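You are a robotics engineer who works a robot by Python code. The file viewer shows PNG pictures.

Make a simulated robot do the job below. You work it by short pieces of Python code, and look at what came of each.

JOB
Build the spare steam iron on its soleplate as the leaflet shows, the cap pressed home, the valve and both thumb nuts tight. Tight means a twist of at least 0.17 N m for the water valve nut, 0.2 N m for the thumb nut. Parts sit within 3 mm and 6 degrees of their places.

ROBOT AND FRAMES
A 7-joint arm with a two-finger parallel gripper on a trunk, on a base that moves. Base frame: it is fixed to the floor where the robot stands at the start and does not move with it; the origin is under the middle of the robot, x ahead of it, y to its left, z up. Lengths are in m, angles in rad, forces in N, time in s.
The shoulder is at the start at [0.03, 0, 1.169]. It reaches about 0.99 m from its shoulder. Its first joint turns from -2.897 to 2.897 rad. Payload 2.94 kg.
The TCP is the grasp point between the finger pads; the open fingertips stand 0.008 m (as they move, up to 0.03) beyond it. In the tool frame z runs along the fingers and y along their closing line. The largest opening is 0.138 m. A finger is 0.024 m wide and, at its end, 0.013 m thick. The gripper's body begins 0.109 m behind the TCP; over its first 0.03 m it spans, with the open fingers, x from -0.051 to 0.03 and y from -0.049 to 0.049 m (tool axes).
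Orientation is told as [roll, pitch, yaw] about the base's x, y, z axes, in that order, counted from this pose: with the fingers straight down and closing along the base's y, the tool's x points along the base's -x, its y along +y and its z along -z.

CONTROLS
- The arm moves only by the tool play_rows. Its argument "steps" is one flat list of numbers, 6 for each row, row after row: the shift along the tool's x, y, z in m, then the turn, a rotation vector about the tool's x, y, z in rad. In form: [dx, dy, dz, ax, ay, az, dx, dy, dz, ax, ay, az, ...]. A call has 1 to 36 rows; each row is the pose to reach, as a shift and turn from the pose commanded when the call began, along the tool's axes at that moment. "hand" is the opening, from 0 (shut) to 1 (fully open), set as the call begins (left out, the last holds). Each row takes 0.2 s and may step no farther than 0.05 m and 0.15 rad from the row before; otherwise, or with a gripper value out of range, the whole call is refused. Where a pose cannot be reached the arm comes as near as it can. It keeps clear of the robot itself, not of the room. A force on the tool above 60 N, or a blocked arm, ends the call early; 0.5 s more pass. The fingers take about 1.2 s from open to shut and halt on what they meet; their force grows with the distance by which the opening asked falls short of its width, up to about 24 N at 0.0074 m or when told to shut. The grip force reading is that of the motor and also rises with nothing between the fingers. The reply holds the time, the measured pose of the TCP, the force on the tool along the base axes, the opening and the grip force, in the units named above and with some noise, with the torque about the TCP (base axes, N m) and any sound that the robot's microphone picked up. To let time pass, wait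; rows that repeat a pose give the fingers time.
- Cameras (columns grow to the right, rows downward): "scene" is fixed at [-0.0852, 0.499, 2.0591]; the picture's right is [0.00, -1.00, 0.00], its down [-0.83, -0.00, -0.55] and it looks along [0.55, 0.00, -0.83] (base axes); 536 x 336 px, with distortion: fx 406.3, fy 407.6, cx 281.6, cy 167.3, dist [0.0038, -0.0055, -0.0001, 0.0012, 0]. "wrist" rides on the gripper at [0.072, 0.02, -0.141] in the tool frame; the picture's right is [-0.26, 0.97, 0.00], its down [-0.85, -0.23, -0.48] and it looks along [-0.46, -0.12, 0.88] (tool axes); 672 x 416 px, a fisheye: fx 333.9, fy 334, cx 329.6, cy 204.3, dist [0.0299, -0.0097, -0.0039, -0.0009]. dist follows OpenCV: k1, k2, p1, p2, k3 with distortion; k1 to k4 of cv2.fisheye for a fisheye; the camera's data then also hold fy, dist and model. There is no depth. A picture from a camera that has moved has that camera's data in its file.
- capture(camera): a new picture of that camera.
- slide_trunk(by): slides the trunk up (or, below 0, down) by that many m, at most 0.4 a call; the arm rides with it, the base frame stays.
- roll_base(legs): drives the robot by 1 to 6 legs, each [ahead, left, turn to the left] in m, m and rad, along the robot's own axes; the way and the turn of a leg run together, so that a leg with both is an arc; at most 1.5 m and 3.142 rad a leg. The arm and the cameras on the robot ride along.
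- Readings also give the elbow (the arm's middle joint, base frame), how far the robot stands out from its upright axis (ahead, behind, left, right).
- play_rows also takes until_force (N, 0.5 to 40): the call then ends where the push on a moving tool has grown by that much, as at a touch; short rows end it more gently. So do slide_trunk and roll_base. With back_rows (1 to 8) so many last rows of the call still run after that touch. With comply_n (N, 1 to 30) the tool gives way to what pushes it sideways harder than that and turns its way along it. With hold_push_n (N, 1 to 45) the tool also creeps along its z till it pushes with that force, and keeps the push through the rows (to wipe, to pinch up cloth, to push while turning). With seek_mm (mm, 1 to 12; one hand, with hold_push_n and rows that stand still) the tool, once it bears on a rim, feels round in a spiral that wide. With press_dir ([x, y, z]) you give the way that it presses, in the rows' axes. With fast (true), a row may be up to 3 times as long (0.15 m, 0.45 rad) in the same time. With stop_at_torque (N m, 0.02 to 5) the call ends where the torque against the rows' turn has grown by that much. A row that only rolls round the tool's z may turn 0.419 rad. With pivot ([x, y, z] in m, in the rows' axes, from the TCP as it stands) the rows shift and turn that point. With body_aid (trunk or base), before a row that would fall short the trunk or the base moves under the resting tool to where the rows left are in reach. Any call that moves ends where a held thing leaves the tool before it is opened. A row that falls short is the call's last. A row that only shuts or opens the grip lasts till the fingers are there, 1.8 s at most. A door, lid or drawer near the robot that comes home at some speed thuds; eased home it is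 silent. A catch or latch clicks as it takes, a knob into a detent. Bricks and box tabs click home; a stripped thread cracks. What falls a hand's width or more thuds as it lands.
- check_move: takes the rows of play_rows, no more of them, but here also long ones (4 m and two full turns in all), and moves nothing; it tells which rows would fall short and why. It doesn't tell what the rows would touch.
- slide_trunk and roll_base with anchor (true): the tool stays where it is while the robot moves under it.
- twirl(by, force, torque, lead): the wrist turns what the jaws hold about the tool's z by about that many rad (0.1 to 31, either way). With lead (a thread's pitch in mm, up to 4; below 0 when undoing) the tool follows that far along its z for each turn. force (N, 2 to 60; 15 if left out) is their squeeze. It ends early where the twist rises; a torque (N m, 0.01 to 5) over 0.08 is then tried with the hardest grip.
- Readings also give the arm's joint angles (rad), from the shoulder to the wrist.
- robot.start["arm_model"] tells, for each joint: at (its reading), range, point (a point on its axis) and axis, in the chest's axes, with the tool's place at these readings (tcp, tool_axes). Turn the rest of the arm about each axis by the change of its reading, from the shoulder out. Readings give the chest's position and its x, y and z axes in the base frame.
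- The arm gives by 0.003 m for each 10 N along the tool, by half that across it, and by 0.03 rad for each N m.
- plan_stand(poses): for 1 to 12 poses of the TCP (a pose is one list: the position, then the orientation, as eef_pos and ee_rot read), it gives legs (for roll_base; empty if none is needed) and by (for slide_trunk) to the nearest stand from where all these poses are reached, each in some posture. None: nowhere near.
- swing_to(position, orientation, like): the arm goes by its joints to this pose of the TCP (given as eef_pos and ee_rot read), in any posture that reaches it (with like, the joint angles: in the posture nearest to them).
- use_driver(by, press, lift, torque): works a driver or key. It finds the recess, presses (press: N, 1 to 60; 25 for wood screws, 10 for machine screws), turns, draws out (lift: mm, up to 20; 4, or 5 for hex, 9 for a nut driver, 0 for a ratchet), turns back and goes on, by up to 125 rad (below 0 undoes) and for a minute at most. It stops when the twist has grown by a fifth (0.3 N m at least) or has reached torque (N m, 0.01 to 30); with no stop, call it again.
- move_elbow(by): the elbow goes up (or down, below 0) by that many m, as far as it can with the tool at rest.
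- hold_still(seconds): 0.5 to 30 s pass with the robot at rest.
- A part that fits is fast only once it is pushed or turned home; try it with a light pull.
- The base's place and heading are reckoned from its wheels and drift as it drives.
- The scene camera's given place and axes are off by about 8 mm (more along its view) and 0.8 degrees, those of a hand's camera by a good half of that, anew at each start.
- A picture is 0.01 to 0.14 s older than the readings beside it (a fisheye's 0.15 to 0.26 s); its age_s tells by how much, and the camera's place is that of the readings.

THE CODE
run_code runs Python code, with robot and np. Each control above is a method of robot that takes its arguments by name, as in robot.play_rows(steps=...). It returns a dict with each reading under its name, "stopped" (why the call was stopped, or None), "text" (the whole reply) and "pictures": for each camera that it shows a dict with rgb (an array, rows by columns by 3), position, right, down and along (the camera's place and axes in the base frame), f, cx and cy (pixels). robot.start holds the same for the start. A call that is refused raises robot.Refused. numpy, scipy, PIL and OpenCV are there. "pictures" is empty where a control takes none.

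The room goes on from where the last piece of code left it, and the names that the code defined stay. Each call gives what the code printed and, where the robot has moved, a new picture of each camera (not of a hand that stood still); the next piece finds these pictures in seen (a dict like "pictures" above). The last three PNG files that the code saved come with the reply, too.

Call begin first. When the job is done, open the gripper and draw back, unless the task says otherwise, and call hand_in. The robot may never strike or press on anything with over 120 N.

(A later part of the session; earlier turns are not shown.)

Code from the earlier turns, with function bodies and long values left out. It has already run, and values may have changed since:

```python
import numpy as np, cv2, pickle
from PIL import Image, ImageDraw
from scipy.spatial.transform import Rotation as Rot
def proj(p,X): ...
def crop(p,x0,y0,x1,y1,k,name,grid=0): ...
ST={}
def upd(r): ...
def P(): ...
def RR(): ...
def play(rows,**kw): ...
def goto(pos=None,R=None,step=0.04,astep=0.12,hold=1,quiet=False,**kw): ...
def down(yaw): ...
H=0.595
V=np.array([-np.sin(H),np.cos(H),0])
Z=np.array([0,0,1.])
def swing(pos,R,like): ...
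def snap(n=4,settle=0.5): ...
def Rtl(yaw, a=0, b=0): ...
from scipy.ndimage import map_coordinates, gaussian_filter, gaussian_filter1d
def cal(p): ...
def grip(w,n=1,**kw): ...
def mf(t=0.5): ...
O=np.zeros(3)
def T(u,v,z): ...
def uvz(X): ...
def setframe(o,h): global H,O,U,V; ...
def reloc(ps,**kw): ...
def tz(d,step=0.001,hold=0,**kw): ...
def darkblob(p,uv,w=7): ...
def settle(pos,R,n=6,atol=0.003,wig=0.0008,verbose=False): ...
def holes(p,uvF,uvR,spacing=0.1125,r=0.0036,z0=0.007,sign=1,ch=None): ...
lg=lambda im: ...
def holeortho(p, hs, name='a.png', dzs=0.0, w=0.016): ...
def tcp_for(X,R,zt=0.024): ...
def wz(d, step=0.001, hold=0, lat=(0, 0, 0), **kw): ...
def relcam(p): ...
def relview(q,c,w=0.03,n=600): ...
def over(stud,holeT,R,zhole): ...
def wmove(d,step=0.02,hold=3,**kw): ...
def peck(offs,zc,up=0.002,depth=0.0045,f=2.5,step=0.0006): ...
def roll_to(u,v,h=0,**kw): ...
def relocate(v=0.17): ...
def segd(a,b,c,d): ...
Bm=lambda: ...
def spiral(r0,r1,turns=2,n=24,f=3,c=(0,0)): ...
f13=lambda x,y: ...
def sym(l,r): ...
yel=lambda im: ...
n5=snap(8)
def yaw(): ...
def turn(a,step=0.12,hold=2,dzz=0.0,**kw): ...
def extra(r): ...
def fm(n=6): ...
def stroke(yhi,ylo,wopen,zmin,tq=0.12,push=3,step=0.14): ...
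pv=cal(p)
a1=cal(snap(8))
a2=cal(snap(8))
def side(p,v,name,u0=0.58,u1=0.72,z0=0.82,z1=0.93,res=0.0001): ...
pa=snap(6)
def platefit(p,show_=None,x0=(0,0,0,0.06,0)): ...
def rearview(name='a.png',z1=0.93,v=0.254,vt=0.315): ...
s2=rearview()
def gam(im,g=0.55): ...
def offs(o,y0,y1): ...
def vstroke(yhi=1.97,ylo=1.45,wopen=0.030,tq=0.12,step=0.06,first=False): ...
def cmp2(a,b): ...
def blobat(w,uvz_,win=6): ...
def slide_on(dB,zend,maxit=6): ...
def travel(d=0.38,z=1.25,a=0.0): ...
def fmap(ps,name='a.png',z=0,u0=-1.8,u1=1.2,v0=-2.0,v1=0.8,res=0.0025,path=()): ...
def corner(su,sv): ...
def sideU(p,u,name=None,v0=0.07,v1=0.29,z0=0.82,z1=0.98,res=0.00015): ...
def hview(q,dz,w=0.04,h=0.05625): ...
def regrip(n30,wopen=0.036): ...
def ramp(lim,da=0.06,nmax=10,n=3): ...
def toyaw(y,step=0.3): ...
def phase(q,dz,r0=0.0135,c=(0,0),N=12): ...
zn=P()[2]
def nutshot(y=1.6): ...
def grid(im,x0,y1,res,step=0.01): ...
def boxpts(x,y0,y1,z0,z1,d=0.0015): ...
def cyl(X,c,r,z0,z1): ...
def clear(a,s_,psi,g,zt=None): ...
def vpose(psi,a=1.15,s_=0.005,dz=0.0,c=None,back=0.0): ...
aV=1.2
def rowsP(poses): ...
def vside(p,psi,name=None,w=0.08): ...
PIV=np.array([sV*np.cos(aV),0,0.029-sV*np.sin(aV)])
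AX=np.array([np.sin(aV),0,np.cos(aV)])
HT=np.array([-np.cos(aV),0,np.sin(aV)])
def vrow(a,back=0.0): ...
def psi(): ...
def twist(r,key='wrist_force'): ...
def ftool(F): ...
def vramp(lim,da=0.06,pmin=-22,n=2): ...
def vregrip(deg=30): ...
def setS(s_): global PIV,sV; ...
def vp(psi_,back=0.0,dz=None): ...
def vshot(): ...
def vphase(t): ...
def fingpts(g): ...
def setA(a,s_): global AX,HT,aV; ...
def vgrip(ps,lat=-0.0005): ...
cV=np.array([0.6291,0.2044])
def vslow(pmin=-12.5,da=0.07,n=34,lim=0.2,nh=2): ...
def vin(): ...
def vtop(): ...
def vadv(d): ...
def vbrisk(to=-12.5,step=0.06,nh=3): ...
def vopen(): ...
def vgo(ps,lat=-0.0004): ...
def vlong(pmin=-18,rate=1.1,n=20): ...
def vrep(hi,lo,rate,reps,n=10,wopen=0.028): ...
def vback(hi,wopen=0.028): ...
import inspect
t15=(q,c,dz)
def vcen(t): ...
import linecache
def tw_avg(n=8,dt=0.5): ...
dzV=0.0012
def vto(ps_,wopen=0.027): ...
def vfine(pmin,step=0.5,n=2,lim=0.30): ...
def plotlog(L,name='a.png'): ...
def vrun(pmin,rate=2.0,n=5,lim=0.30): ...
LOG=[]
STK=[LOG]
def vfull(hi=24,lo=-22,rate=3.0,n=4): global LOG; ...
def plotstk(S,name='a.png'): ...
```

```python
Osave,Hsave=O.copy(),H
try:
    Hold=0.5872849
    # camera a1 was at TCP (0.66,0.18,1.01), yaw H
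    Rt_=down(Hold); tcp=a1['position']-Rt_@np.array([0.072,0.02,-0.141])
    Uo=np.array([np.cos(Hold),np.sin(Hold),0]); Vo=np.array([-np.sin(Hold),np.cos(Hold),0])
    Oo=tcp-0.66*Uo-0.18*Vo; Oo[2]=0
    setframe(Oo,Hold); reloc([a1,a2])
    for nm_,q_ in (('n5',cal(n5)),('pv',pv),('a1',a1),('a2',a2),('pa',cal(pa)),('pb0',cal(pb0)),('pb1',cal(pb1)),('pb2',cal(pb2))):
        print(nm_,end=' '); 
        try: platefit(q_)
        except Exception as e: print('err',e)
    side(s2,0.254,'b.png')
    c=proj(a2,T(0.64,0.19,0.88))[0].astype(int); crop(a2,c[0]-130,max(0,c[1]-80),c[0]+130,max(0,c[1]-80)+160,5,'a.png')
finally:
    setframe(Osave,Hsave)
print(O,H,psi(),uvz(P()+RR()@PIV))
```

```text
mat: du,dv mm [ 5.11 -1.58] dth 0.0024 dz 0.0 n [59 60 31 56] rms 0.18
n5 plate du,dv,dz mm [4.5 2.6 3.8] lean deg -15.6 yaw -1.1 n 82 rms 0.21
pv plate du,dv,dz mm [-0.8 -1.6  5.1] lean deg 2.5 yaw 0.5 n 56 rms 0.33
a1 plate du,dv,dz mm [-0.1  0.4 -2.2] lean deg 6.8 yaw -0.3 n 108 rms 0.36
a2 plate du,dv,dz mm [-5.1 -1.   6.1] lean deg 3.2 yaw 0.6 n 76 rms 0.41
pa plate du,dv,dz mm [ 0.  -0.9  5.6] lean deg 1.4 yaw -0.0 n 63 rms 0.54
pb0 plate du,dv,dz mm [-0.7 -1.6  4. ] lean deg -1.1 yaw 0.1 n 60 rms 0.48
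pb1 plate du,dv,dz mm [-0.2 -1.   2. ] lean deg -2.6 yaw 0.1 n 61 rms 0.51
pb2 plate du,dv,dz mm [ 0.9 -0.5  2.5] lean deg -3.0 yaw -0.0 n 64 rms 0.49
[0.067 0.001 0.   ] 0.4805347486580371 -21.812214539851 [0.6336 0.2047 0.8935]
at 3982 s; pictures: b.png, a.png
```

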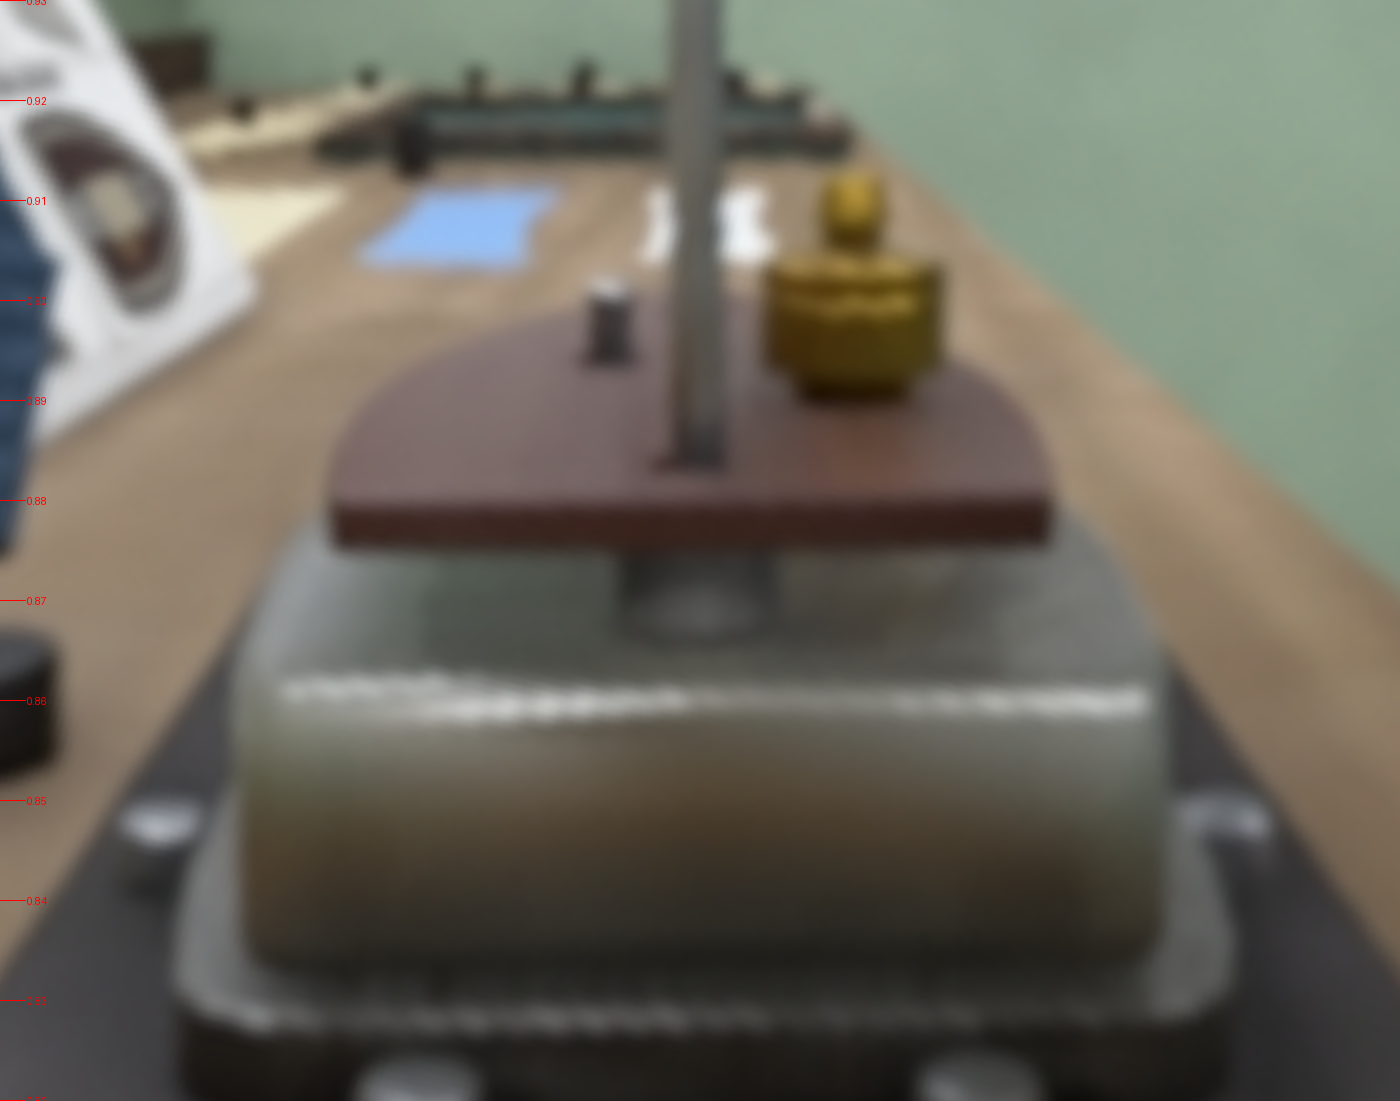

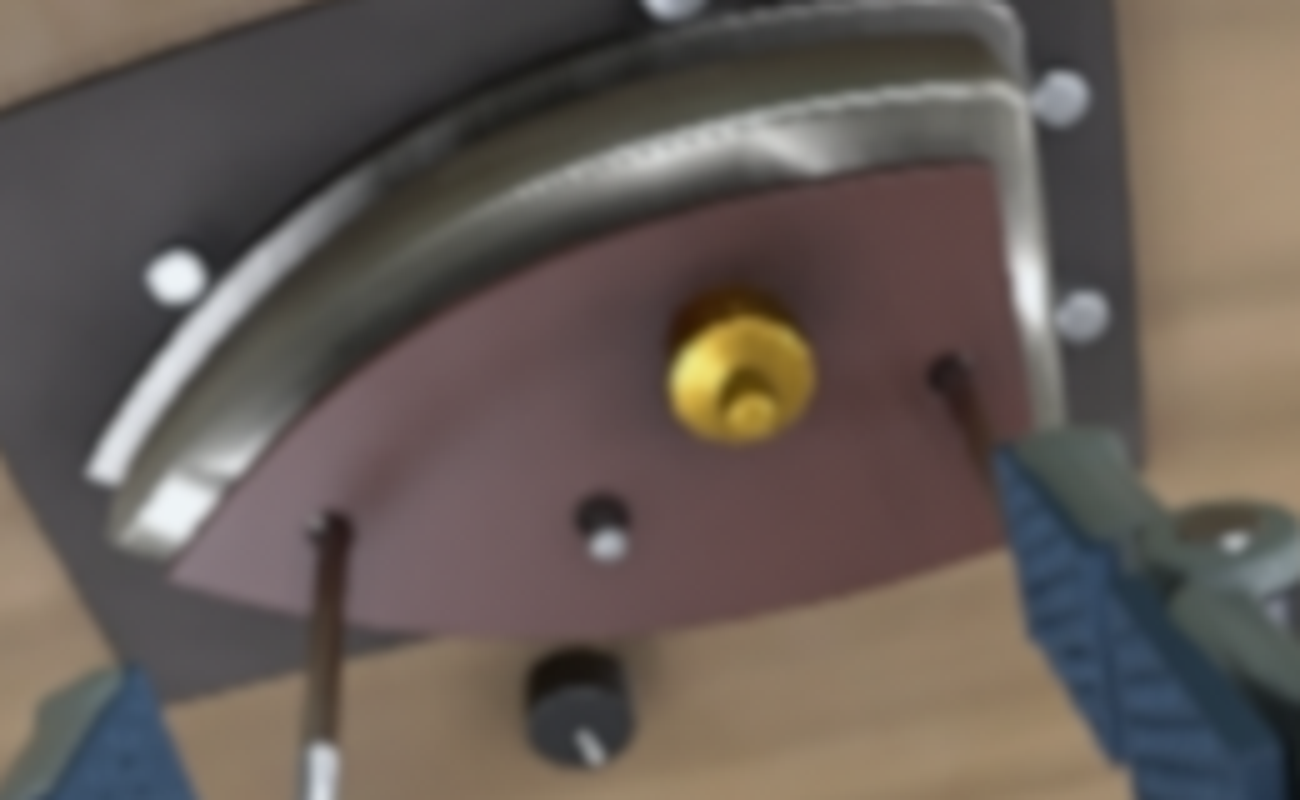

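```python
def vto(ps_,wopen=0.0265,zc=None):
    F=mf(0.5)
    if np.linalg.norm(F)>2: play([list(np.r_[RR().T@F/12000,0,0,0])])
    r=grip(wopen,2); e=extra(r)
    zc=0.8817+0.012*np.sin(aV)+dzV if zc is None else zc
    dw=T(*cV,zc)-(P()+RR()@PIV); h=RR()@HT; dh=dw@h
    c=RR().T@(h*dh*(abs(dh)>0.0007)+Z*dw[2]*(abs(dw[2])>0.0008))
    if np.linalg.norm(c)>0: r=play([list(np.r_[c/2,0,0,0]),list(np.r_[c,0,0,0])],until_force=4); e+=extra(r)
    a=-np.radians(ps_-psi()); m=max(2,int(np.ceil(abs(a)/0.05)))
    r=play([vrow(a*(j+1)/m) for j in range(m)]+[vrow(a)],until_force=4); e+=extra(r)
    if r['stopped'] or 'heard' in e: print('vto',r['stopped'],e,psi(),ftool(np.array(r['wrist_force']))); return False
    r=grip(0.0,4); e=extra(r); F=mf(0.5)
    print('psi',round(psi(),1),'gap',ST['finger_gap'],'F',np.round(ftool(F),1),np.round(uvz(P()+RR()@PIV),4),e)
    if np.linalg.norm(F)>2: play([list(np.r_[RR().T@F/12000,0,0,0])])
    return not e
FH=5.0
def vrun(pmin,rate=2.0,n=5,lim=0.30):
    while psi()>pmin+0.3:
        d=min(np.radians(rate*0.2*n),np.radians(psi()-pmin)); m=max(2,int(round(np.degrees(d)/rate/0.2)))
        F=np.array(ST.get('mean force',ST['wrist_force'])); h=RR()@HT; fh=F@h
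        Fn=(F-h*fh); Fn=Fn*(np.linalg.norm(Fn)>2.5)+h*np.sign(fh)*max(0,abs(fh)-FH)*3
        c=RR().T@Fn/15000
        r=play([list(np.array(vrow(d*(j+1)/m))+np.r_[c*(j+1)/m,0,0,0]) for j in range(m)]); e=extra(r)
        a=[r,upd(robot.hold_still(seconds=0.5))]; e+=extra(a[1])
        Fm=np.array(a[1]['mean force']); M=np.mean([x['moment'] for x in a],0); t_=M+np.cross(-RR()@PIV,Fm)
        LOG.append((float(psi()),float(t_[2]),Fm,ST['finger_gap'],ST['time'],float(Fm@h)))
        if r['stopped'] or 'heard' in e or np.linalg.norm(Fm)>10 or t_[2]>lim: print('stop',r['stopped'],e,Fm,t_); return True
    return False
def plotstk(S,name='a.png'):
    W=1000; hh=190; I=Image.new('RGB',(W,hh*len(S)),'white'); d=ImageDraw.Draw(I)
    for k,L in enumerate(S):
        Y=lambda t:hh*(k+1)-15-t*550; X=lambda p:W/2-p*18
        for t in (0,0.1,0.2,0.3): d.line([0,Y(t),W,Y(t)],fill=(200,200,200)); d.text((2,Y(t)),'%.1f'%t,fill='black')
        d.line([0,Y(0.17),W,Y(0.17)],fill=(255,150,150))
        for p in range(-25,26,5): d.line([X(p),hh*k,X(p),hh*(k+1)],fill=(235,235,235)); d.text((X(p),hh*(k+1)-12),str(p),fill='black')
        if len(L)>1:
            d.line([(X(l[0]),Y(l[1])) for l in L],fill='blue',width=2)
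            d.line([(X(l[0]),Y((l[3]-0.022)*100)) for l in L],fill='green')
            if len(L[0])>5: d.line([(X(l[0]),Y(-l[5]/100)) for l in L],fill='orange')
    I.save(name)
for s_ in (0.0035,0.0015):
    setS(s_)
    if vfull(): break
plotstk(STK[-3:])
```

```text
psi 23.5 gap 0.0227 F [ 1.5  1.5 -0.5] [0.6303 0.2059 0.8938] 
  dip at -12.2 (-0.020); top 0.178 at 9.5; mean 0.107 [-0.3, 1.2, -0.1, 2.0, 0.7, -1.2, 0.1]
psi 23.8 gap 0.023 F [ 0.4  0.4 -0.4] [0.6305 0.205  0.8943] 
  dip at -4.9 (0.050); top 0.175 at 12.4; mean 0.116 [-0.3, 1.2, -0.1, 2.0, 0.7, -1.2, 0.1]
at 4059 s; pictures: scene, wrist, a.png
```

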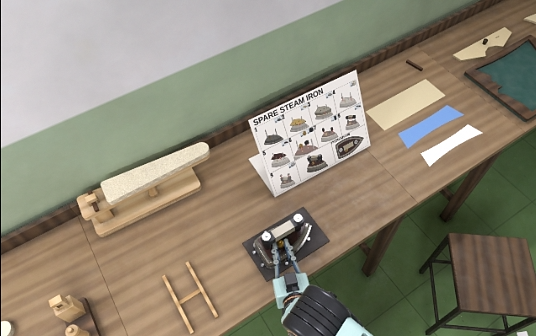

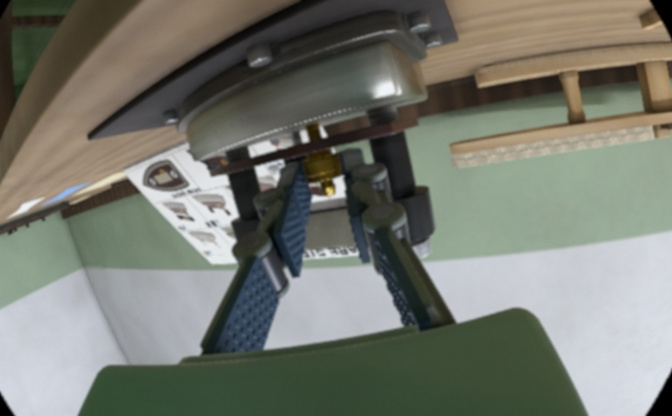

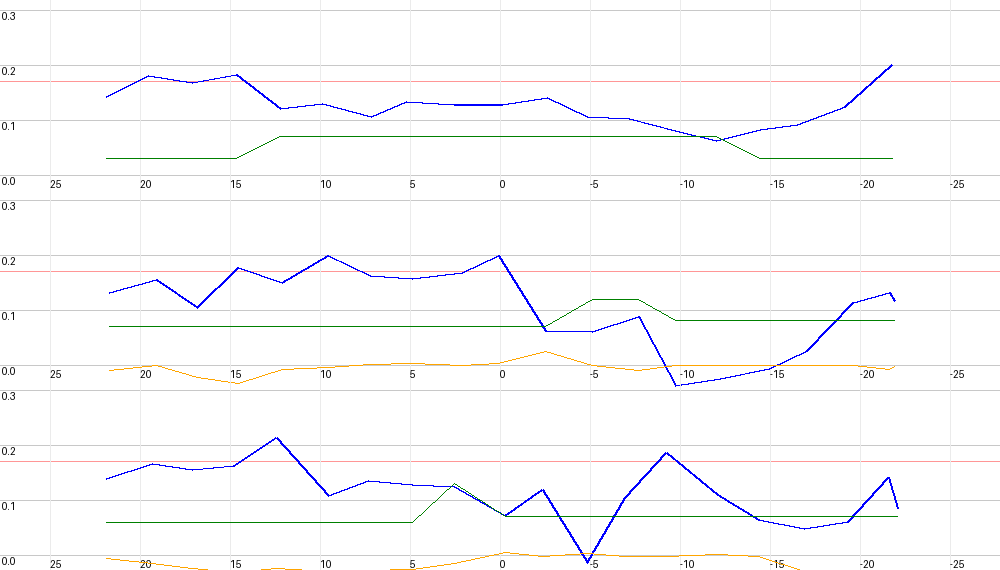

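```python
setS(0.007); FH=2.0
vfull()
plotstk(STK[-4:])
```

```text
psi 24.0 gap 0.0232 F [0.4 0.6 0.1] [0.6296 0.2051 0.8948] 
  dip at -21.6 (0.013); top 0.167 at 7.7; mean 0.106 [-0.3, 1.2, -0.1, 2.0, 0.7, -1.2, 0.1]
at 4098 s; pictures: scene, wrist, a.png
```

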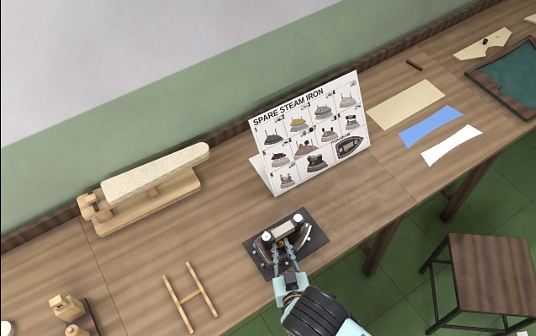

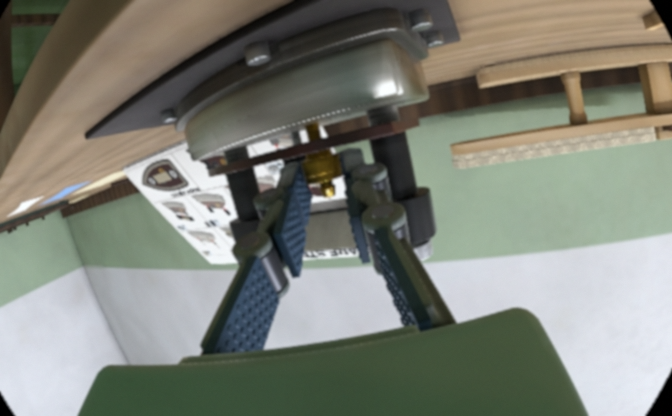

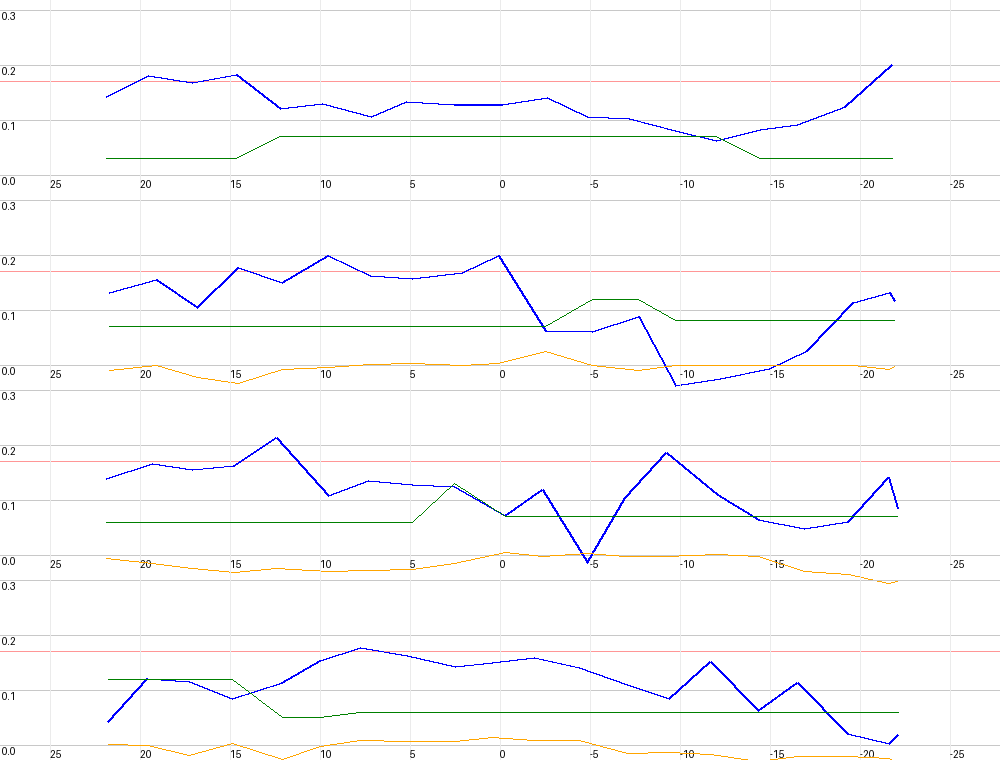

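```python
def vratchet(start,n,adv,L=15,rate=1.6):
    global LOG
    for k in range(n):
        hi=start-adv*k
        if hi-L<-24: hi+=45
        hi=min(hi,25); LOG=[]
        if not vtoq(hi): return True
        bad=vrun(max(hi-L,-24),rate=rate,n=9); print('%.1f'%hi,'gap',LOG[0][3],[round(l[1],2) for l in LOG])
        if bad: return True
    return False
import io,contextlib
def vtoq(*a,**k):
    b=io.StringIO()
    with contextlib.redirect_stdout(b): ok=vto(*a,**k)
    if not ok: print(b.getvalue())
    return ok
setS(0.006)
bad=vratchet(16,8,2.3)
if not bad: vfull(); plotstk(STK[-2:])
```

```text
16.0 gap 0.0228 [0.1, 0.12, 0.15, 0.2, 0.2, 0.17]
13.7 gap 0.0231 [0.13, 0.11, 0.16, 0.2, 0.16, 0.13]
11.4 gap 0.0229 [0.05, 0.11, 0.11, 0.17, 0.1, 0.12]
9.1 gap 0.0229 [0.04, 0.1, 0.12, 0.18, 0.12, 0.11]
6.8 gap 0.0227 [0.09, 0.14, 0.2, 0.12, 0.09, 0.12]
4.5 gap 0.0227 [0.08, 0.1, 0.15, 0.13, 0.11, 0.1]
2.2 gap 0.0228 [0.15, 0.12, 0.11, 0.11, 0.07, 0.05]
-0.1 gap 0.0226 [0.13, 0.07, 0.11, 0.04, 0.03, 0.02]
psi 24.0 gap 0.0226 F [1.7 1.2 0.8] [0.6294 0.2051 0.8954] 
  dip at 21.3 (-0.038); top 0.150 at -11.9; mean 0.060 [-0.3, 1.2, -0.1, 2.0, 0.7, -1.2, 0.1]
at 4290 s; pictures: scene, wrist, a.png
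```

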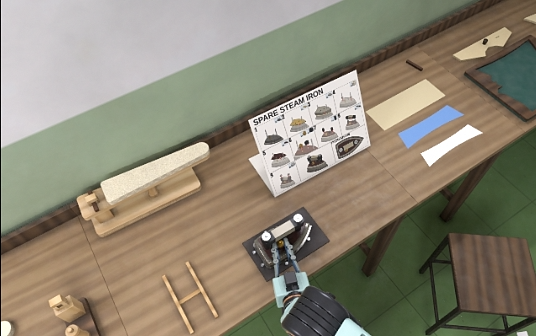

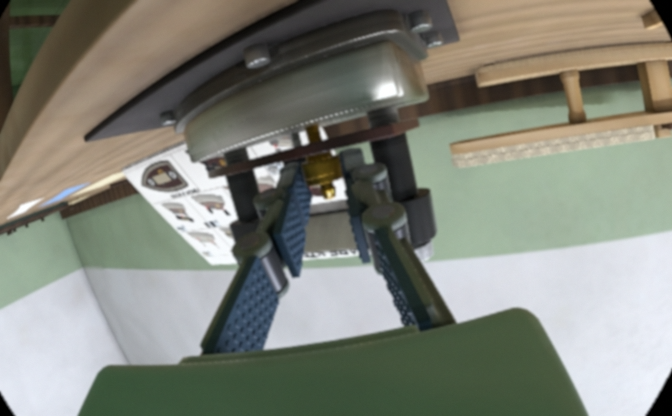

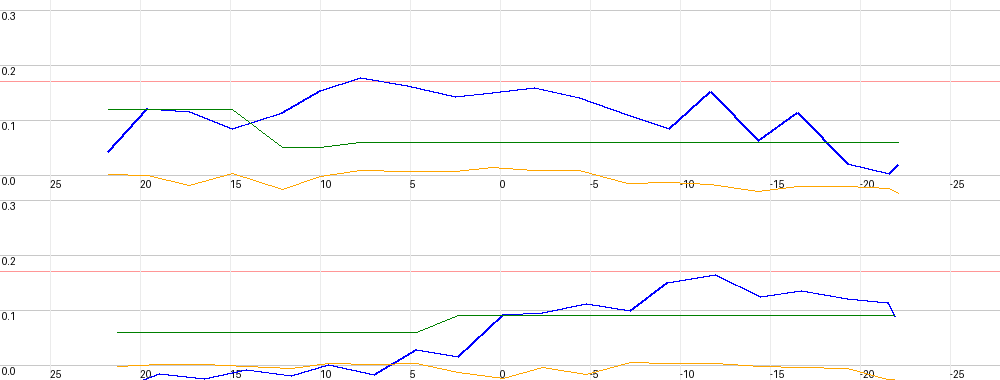

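```python
print('held',tw_avg(6))
F=mf(0.5)
if np.linalg.norm(F)>2: play([list(np.r_[RR().T@F/12000,0,0,0])])
r=grip(0.0275,2); print(extra(r), ST['finger_gap'])
print('open',round(psi(),1),tw_avg(6), np.round(uvz(P()+RR()@PIV),4))
for ps_ in (0,18):
    a=-np.radians(ps_-psi()); m=max(2,int(np.ceil(abs(a)/0.05)))
    r=play([vrow(a*(j+1)/m) for j in range(m)]+[vrow(a)],until_force=4)
    print('open',round(psi(),1),tw_avg(6), np.round(uvz(P()+RR()@PIV),4), r['stopped'])
    if r['stopped']: break
s=snap(12); im=vside(cal(s),np.radians(psi()),'a.png')
for L in STK[-1:]:
    for l in L: print(round(l[0],1),round(l[1],3),np.round(l[2],1),l[3])
```

```text
held (0.086, array([2.6, 0.1, 0.6]), array([-3.1,  1.2,  8.6]), '')
 0.028
open -22.1 (0.002, array([ 0.2,  0.1, -0.1]), array([-1.4, -0.7,  0.2]), '') [0.631  0.205  0.8946]
open -0.0 (0.005, array([-0.1, -0.1,  0. ]), array([-1.7, -0.4,  0.5]), '') [0.6304 0.2053 0.8941] None
open 17.5 (0.012, array([ 0.1, -0.1, -0.1]), array([ 1.1, -0.2,  1.2]), '') [0.6303 0.2042 0.8952] None
21.3 -0.045 [-0.8  1.1  0.6] 0.0226
18.9 -0.016 [-1.3  1.   0. ] 0.0226
16.4 -0.025 [-0.4  0.2  0.4] 0.0226
14.1 -0.009 [-0.5  1.   0.2] 0.0226
11.6 -0.019 [0.2 0.7 0.9] 0.0226
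9.5 0.001 [-0.7  0.6  0.6] 0.0226
7.0 -0.017 [-0.5  0.6  0.6] 0.0226
4.6 0.029 [-0.4  0.3  0.5] 0.0226
2.3 0.015 [0.1 2.5 1.1] 0.0229
-0.2 0.091 [2.  1.3 0.7] 0.0229
-2.3 0.095 [0.3 0.4 0.8] 0.0229
-4.8 0.111 [1.7 0.4 0.6] 0.0229
-7.3 0.098 [-0.2 -0.5  0.9] 0.0229
-9.3 0.15 [-0.5  0.4  0.3] 0.0229
-11.9 0.164 [-0.4  0.2  0. ] 0.0229
-14.5 0.124 [0.2 0.3 1.4] 0.0229
-16.8 0.135 [ 0.4  0.8 -0.3] 0.0229
-19.3 0.122 [0.6 0.2 0.3] 0.0229
-21.6 0.114 [ 2.6 -0.1  0.1] 0.0229
-21.9 0.088 [2.6 0.1 0.1] 0.0229
at 4308 s; pictures: scene, wrist, a.png
```

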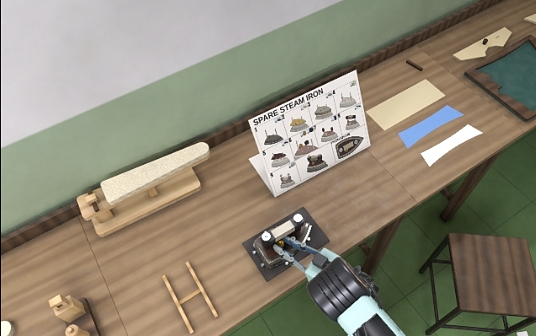

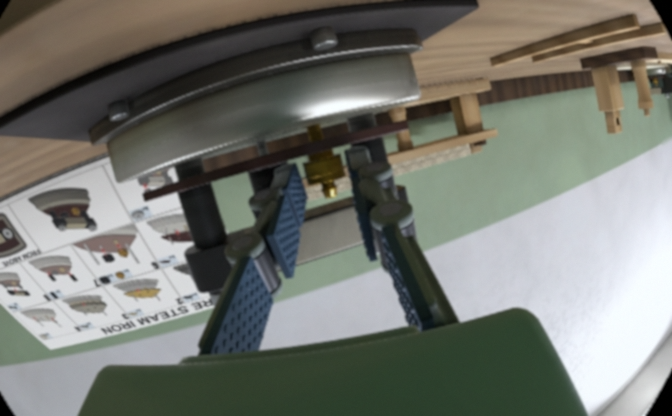

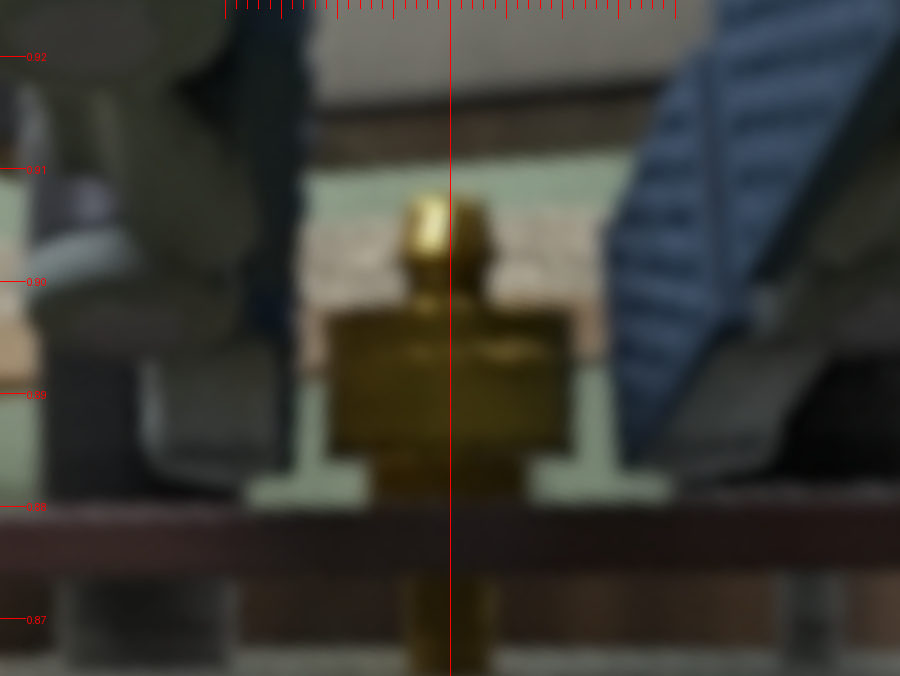

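```python
def vout():
    r=play([vrow(0,b) for b in (0.003,0.007,0.012,0.018,0.024)],until_force=4)
    if r['stopped'] or extra(r): print('vout',r['stopped'],extra(r))
def vtop2(n=20):
    p,R=vp(0,0.035,0.008); goto(p,R,step=0.008,astep=0.06,until_force=4,quiet=True)
    goto(T(0.56,0.205,0.965),Rtl(H,0.6),step=0.015,quiet=True)
    goto(T(0.56,0.215,0.975),Rtl(H,0.1),step=0.015,quiet=True)
    goto(T(0.565,0.25,0.97),down(H+1.57),quiet=True)
    goto(T(0.568,0.25,0.91),down(H+1.57),step=0.012,until_force=3,quiet=True)
    s=snap(n); q=relcam(s); c=cV-uvz(P())[:2]; dz=0.896-P()[2]
    goto(T(0.565,0.25,0.97),down(H+1.57),step=0.02,quiet=True)
    goto(T(0.56,0.215,0.975),Rtl(H,0.1),quiet=True)
    goto(T(0.56,0.205,0.965),Rtl(H,0.6),quiet=True)
    p,R=vp(0,0.035,0.008); goto(p,R,step=0.01,astep=0.08,until_force=4,quiet=True)
    print('joints',ST['joint angles'])
    return q,c,dz
vout(); t16=vtop2(); print(vphase(t16),vcen(t16))
Image.fromarray(np.hstack([gam(relview(t[0],[*t[1],t[2]],0.036,700)) for t in (t15,t16)])).save('a.png')
```

```text
joints [-0.325, 1.196, -0.347, 2.183, 0.129, -1.431, 0.36]
{'r': 11.28, 'amp': 0.112, 'vertex': -2.5, 'flat': 12.5} [ 1.45 -0.05]
at 4330 s; pictures: scene, wrist, a.png
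```

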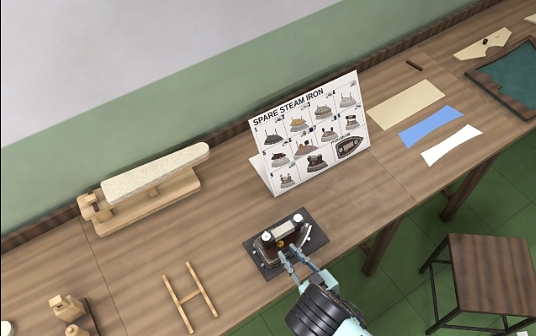

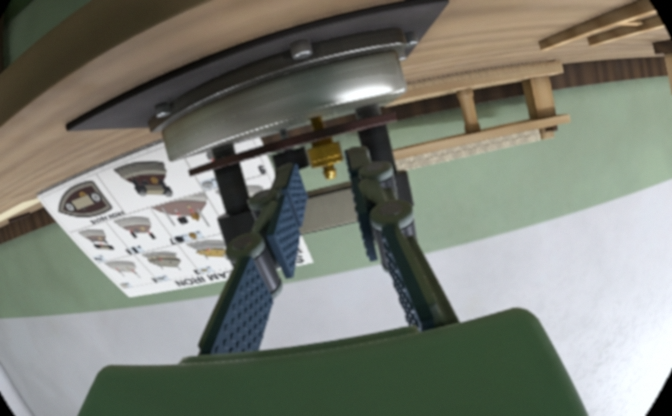

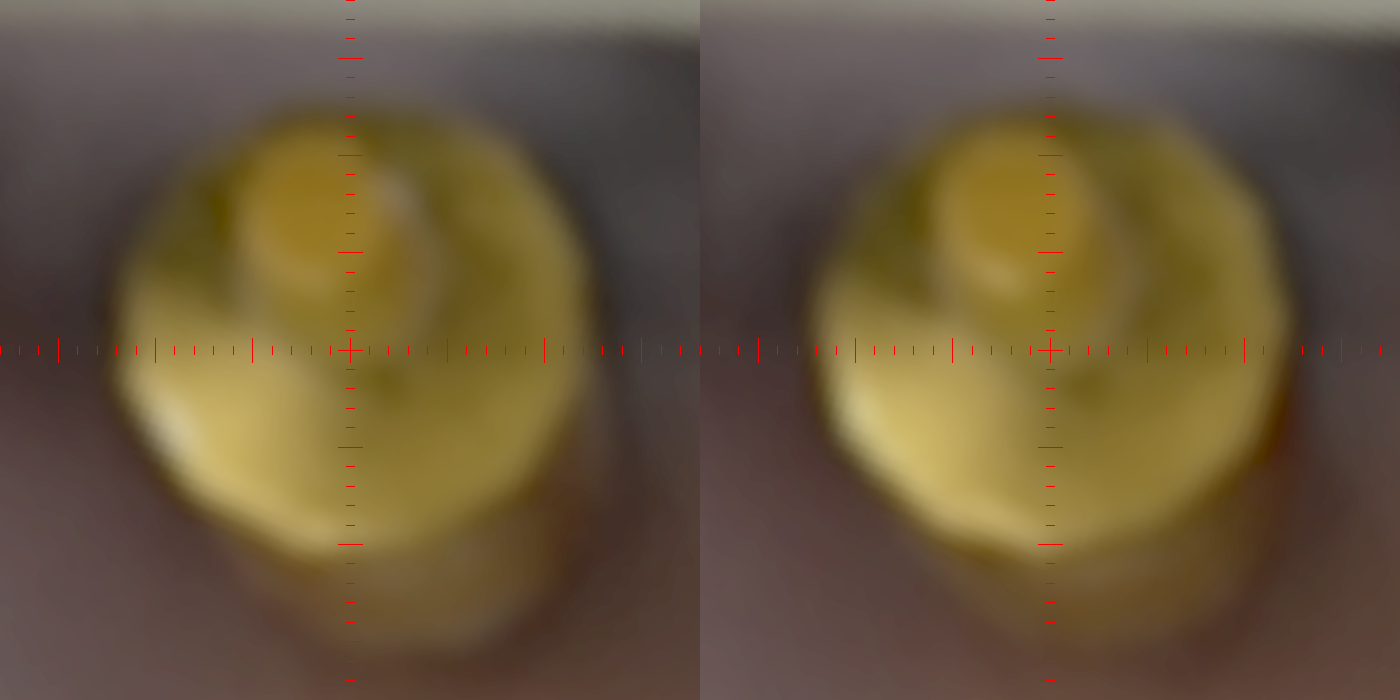

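```python
setS(0.006)
def vin2(ps_=0,lat=0.0006):
    p,R=vp(ps_,0.03,0.004); goto(p,R,step=0.006,astep=0.06,until_force=4,quiet=True)
    p,R=vp(ps_,0.02); p=p+V*lat; goto(p,R,step=0.004,astep=0.06,until_force=3,quiet=True); settle(p,R,3)
    r=play([vrow(0,-0.002*k) for k in range(1,11)]+[vrow(0,-0.02)],until_force=3)
    print('in',r['stopped'],np.round(uvz(P()+RR()@PIV),4)); return not r['stopped']
if vin2(20):
    vfull(); vfull(); plotstk(STK[-4:])
```

```text
settled; rot err [-0.2 -0.2 -1.4] res [ 0.3  0.3 -1.2]
in None [0.6283 0.2047 0.8942]
psi 24.3 gap 0.0229 F [ 0.1 -1.  -0.3] [0.6291 0.2051 0.8947] 
  dip at 16.8 (0.042); top 0.185 at -4.5; mean 0.115 [-0.4, 1.2, -0.2, 2.0, 0.7, -1.1, 0.2]
psi 24.0 gap 0.0228 F [ 0.4 -1.  -0.4] [0.6284 0.2043 0.8956] 
  dip at 19.4 (0.006); top 0.173 at -9.1; mean 0.110 [-0.4, 1.2, -0.2, 2.0, 0.7, -1.1, 0.2]
at 4414 s; pictures: scene, wrist, a.png
```

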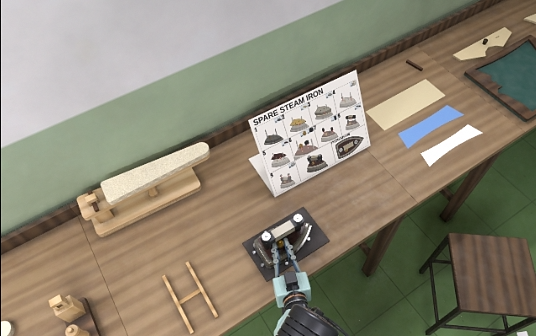

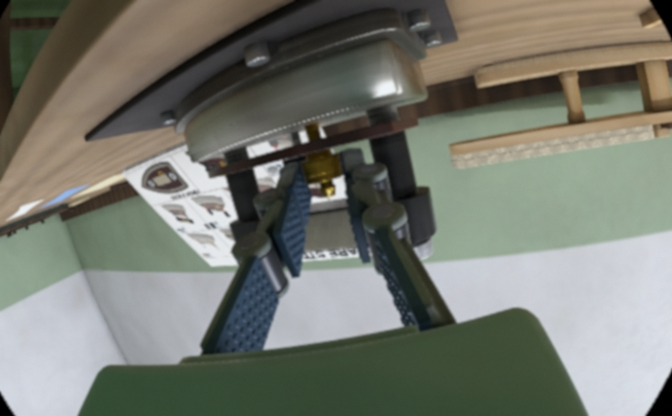

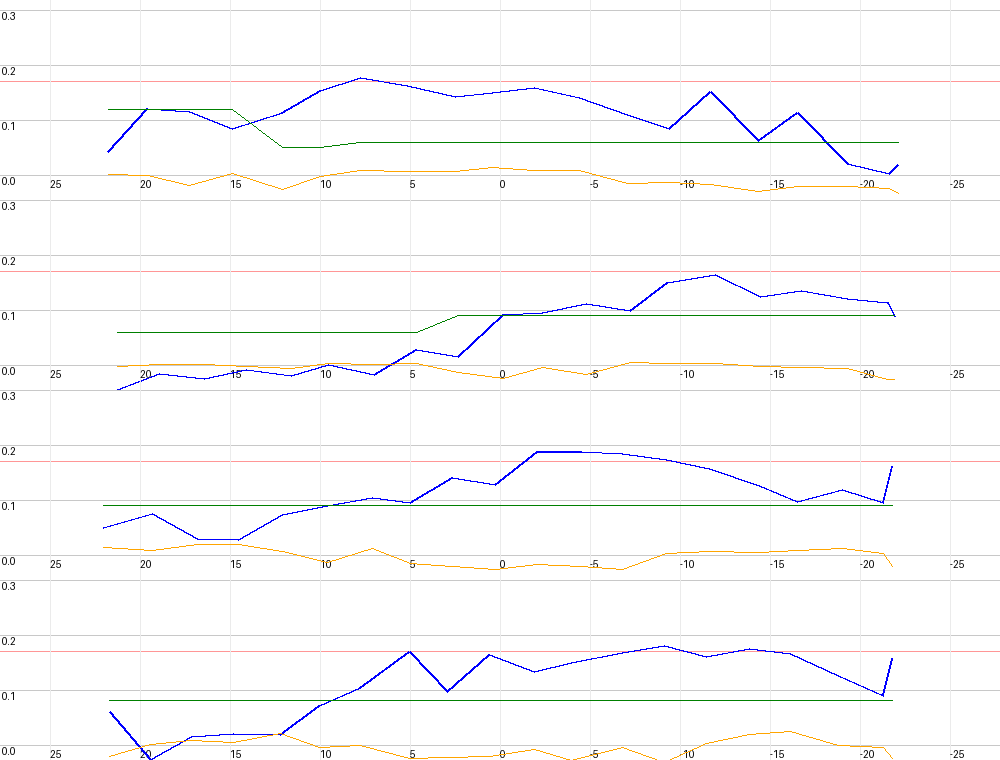

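```python
vopen(); t17=vtop2(); print(vphase(t17))
if vin2(6):
    for k in range(6):
        LOG=[]
        if not vtoq(5): break
        bad=vrun(-14,rate=1.6,n=9); print('gap',LOG[0][3],[round(l[1],2) for l in LOG], np.round(uvz(P()+RR()@PIV),4))
        if bad: break
    vopen(); t18=vtop2(); print(vphase(t18))
```

```text
joints [-0.463, 1.251, -0.475, 2.187, 0.183, -1.414, 0.503]
{'r': 11.19, 'amp': 0.097, 'vertex': -5.7, 'flat': 9.3}
settled; rot err [2.  0.1 4. ] res [-0.7  1.4  0.4]
in None [0.6294 0.2025 0.8948]
gap 0.0229 [0.14, 0.08, 0.12, 0.18, 0.13, 0.22, 0.15] [0.6293 0.2054 0.8942]
gap 0.0228 [0.13, 0.11, 0.1, 0.2, 0.18, 0.18, 0.17] [0.6293 0.2054 0.8946]
gap 0.023 [0.13, 0.14, 0.2, 0.22, 0.13, 0.14, 0.15] [0.6307 0.2049 0.895 ]
gap 0.0227 [0.12, 0.13, 0.1, 0.19, 0.15, 0.21, 0.16] [0.6295 0.2048 0.8958]
gap 0.0229 [0.1, 0.19, 0.15, 0.16, 0.22, 0.17, 0.16] [0.6287 0.2064 0.8925]
gap 0.0229 [0.12, 0.15, 0.09, 0.19, 0.18, 0.19, 0.19] [0.6286 0.2052 0.8931]
joints [-0.62, 1.342, -0.613, 2.194, 0.234, -1.381, 0.686]
{'r': 11.23, 'amp': 0.103, 'vertex': -9.0, 'flat': 6.0}
at 4605 s; pictures: scene, wrist
```

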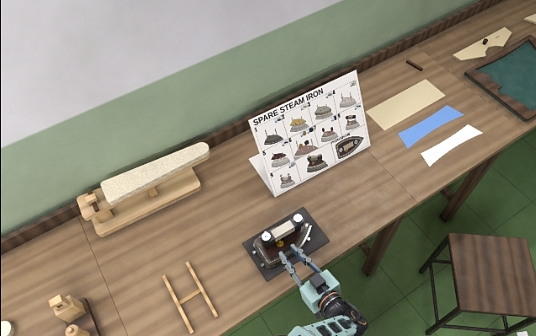

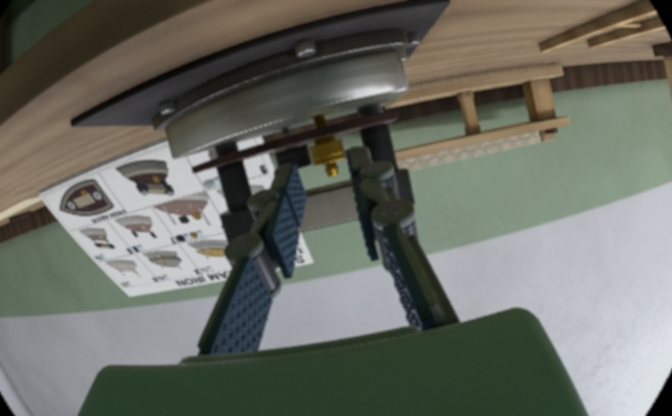

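```python
setA(1.28,0.0065); dzV=0.003
def vroll(ph,n=2):
    h=RR()@HT; ax=RR().T@h
    rows=[]
    for j in range(n):
        w=ax*np.radians(ph)*(j+1)/n; Rw=Rot.from_rotvec(w).as_matrix(); pv_=PIV+AX*0.005
        rows.append(list(np.r_[pv_-Rw@pv_,w]))
    return play(rows)
def rollnow(): return round(float(np.degrees(np.arcsin(RR()[2,1]))),1)
if vin2(0):
    r=grip(0.0,4); F=mf(0.5); print(ST['finger_gap'],ftool(F),np.round(uvz(P()+RR()@PIV),4))
    if np.linalg.norm(F)>2: play([list(np.r_[RR().T@F/12000,0,0,0])])
    print(rollnow(),tw_avg(4))
    for k in range(5):
        r=vroll(1.0); t_=tw_avg(3); print(rollnow(),t_,ST['finger_gap'],ST['grip_force'],extra(r),r['stopped'])
        if extra(r) or t_[3] or abs(t_[2][0])>48 or np.linalg.norm(t_[1])>8: break
        F=np.array(ST['mean force'])
        if np.linalg.norm(F)>2.5: play([list(np.r_[RR().T@F/15000,0,0,0])])
s=snap(8); im=vside(cal(s),np.radians(psi()),'a.png')
```

```text
settled; rot err [ 4.7 -0.9  1. ] res [-0.8 -0.8  0.9]
in None [0.6315 0.2045 0.8956]
0.0232 [0.3 1.6 0.2] [0.6289 0.2055 0.8967]
0.2 (-0.011, array([ 0.2,  1.7, -0.1]), array([ 5. , -1.9, -1.1]), '')
0.6 (0.029, array([-0.1,  0.5,  0.1]), array([-16.3,  -2.1,   2.9]), '') 0.0232 24.0  None
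1.5 (0.023, array([-0. ,  0.6,  0. ]), array([-13.7,  -0.6,   2.3]), '') 0.0232 24.0  None
2.4 (-0.013, array([0.3, 0.8, 0.3]), array([-21.1,  -1.5,  -1.3]), '') 0.0232 24.2  None
3.3 (-0.01, array([ 0.2,  0.5, -0. ]), array([-29.1,  -1.4,  -1. ]), '') 0.0232 23.4  None
4.4 (0.029, array([ 0.2, -0.1, -0.1]), array([-38.6,  -1.8,   2.9]), '') 0.0232 24.3  None
at 4631 s; pictures: scene, wrist, a.png
```

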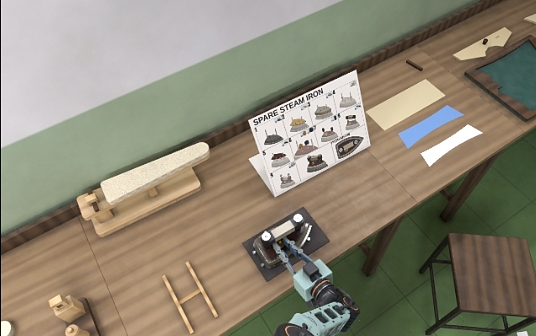

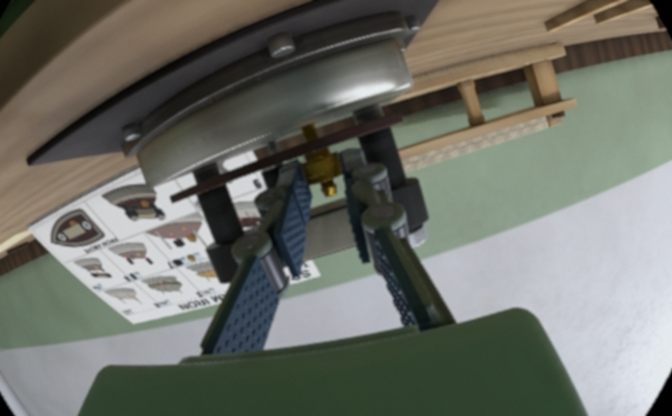

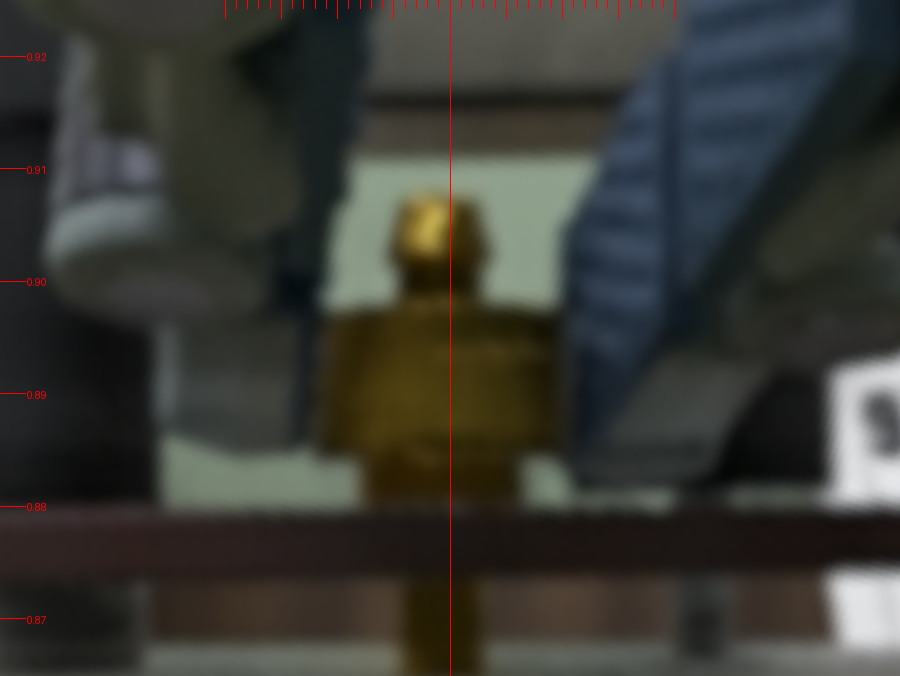

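```python
def setaxes():
    global AX,HT
    AX=RR().T@(-Z); hz=RR()[:,2].copy(); hz[2]=0; hz/=np.linalg.norm(hz)
    y_=RR()[:,1]; h2_=np.cross(y_,Z); h2_/=np.linalg.norm(h2_)
    HT=RR().T@h2_
print(AX,HT); setaxes(); print(AX,HT,psi())
LOG=[]; FH=3.0
bad=vrun(-20,rate=1.6,n=6,lim=0.29); print([ (round(l[0]),round(l[1],2)) for l in LOG], LOG[-1][3], np.round(uvz(P()+RR()@PIV),4))
print(tw_avg(6), rollnow())
```

```text
[0.958  0.     0.2867] [-0.2867  0.      0.958 ]
[ 0.9548 -0.0764  0.2872] [-0.2881 -0.      0.9576] 0.24084934869569397
[(-1, 0.16), (-3, 0.2), (-5, 0.16), (-7, 0.17), (-9, 0.16), (-11, 0.14), (-13, 0.14), (-15, 0.14), (-17, 0.13), (-19, 0.08), (-20, 0.12)] 0.0238 [0.6296 0.2051 0.8964]
(0.105, array([ 2.6, -0.2,  0.7]), array([-28.6,  -4.7,  10.5]), '') 4.6
at 4655 s; pictures: scene, wrist
```

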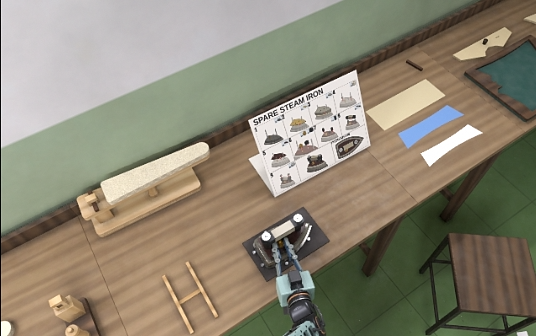

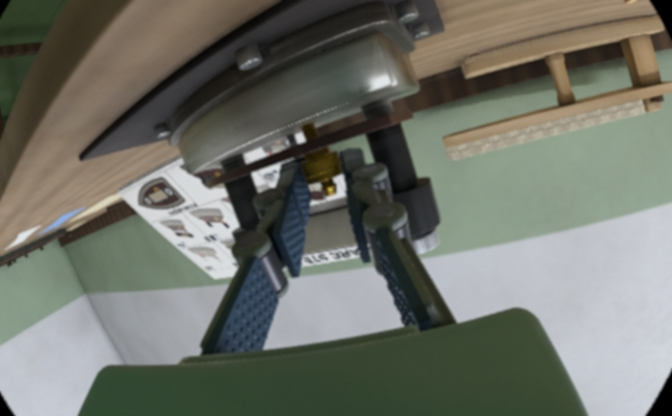

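```python
F=mf(0.5)
if np.linalg.norm(F)>2: play([list(np.r_[RR().T@F/12000,0,0,0])])
r=grip(0.0275,2); print(extra(r),ST['finger_gap'])
r=vroll(-4.5,3); print(rollnow(), ftool(mf(0.5)))
setA(1.28,0.0065); vout()
t19=vtop2(); print(vphase(t19))
goto(T(0.55,0.205,0.99),Rtl(H,0.7),step=0.015,quiet=True)
goto(T(0.52,0.21,1.10),Rtl(H,0.5),step=0.03,quiet=True)
goto(T(0.48,0.21,1.22),Rtl(H,0.5),step=0.03,quiet=True); print(ST['joint angles'])
try:
    r=swing(T(0.50,0.22,1.22),Rtl(H,0.2),[0.05,0.2,0,1.7,0,1.2,0]); print(ST['joint angles'])
except robot.Refused as e: print(e)
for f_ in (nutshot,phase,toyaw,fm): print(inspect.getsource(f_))
print(zn); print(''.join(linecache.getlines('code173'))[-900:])
```

```text
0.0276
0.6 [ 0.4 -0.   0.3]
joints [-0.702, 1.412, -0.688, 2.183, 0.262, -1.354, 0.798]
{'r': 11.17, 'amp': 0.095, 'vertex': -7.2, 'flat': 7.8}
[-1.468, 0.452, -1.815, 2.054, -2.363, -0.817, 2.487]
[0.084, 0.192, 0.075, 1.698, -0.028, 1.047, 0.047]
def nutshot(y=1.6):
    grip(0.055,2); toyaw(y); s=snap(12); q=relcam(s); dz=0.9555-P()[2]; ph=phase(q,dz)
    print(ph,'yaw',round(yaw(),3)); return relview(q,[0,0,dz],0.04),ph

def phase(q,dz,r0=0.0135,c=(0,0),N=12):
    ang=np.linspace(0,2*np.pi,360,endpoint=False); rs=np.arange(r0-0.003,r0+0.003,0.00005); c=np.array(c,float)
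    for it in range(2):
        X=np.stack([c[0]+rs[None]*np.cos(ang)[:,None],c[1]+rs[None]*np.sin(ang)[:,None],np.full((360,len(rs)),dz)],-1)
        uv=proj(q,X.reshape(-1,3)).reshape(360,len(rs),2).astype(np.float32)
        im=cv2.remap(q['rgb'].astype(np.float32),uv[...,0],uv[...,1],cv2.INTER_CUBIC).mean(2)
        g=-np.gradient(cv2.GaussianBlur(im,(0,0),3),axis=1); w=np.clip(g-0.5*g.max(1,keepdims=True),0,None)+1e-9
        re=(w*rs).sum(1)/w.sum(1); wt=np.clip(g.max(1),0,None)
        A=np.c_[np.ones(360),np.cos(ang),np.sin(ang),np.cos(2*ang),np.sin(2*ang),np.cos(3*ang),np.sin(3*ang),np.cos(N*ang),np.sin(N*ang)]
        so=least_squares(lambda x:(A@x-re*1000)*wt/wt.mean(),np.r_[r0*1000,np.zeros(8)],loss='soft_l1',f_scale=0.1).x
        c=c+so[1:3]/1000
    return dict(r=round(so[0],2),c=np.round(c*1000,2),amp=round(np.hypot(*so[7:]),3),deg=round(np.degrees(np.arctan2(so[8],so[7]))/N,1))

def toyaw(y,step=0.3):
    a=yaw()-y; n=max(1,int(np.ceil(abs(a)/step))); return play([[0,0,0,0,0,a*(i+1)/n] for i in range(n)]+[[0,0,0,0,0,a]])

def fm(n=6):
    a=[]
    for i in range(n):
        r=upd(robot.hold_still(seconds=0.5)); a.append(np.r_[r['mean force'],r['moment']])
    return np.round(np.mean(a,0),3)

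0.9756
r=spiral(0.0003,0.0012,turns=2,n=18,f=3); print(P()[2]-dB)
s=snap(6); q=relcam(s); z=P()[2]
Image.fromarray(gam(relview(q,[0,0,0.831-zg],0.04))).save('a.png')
at 4691 s; pictures: scene, wrist
```

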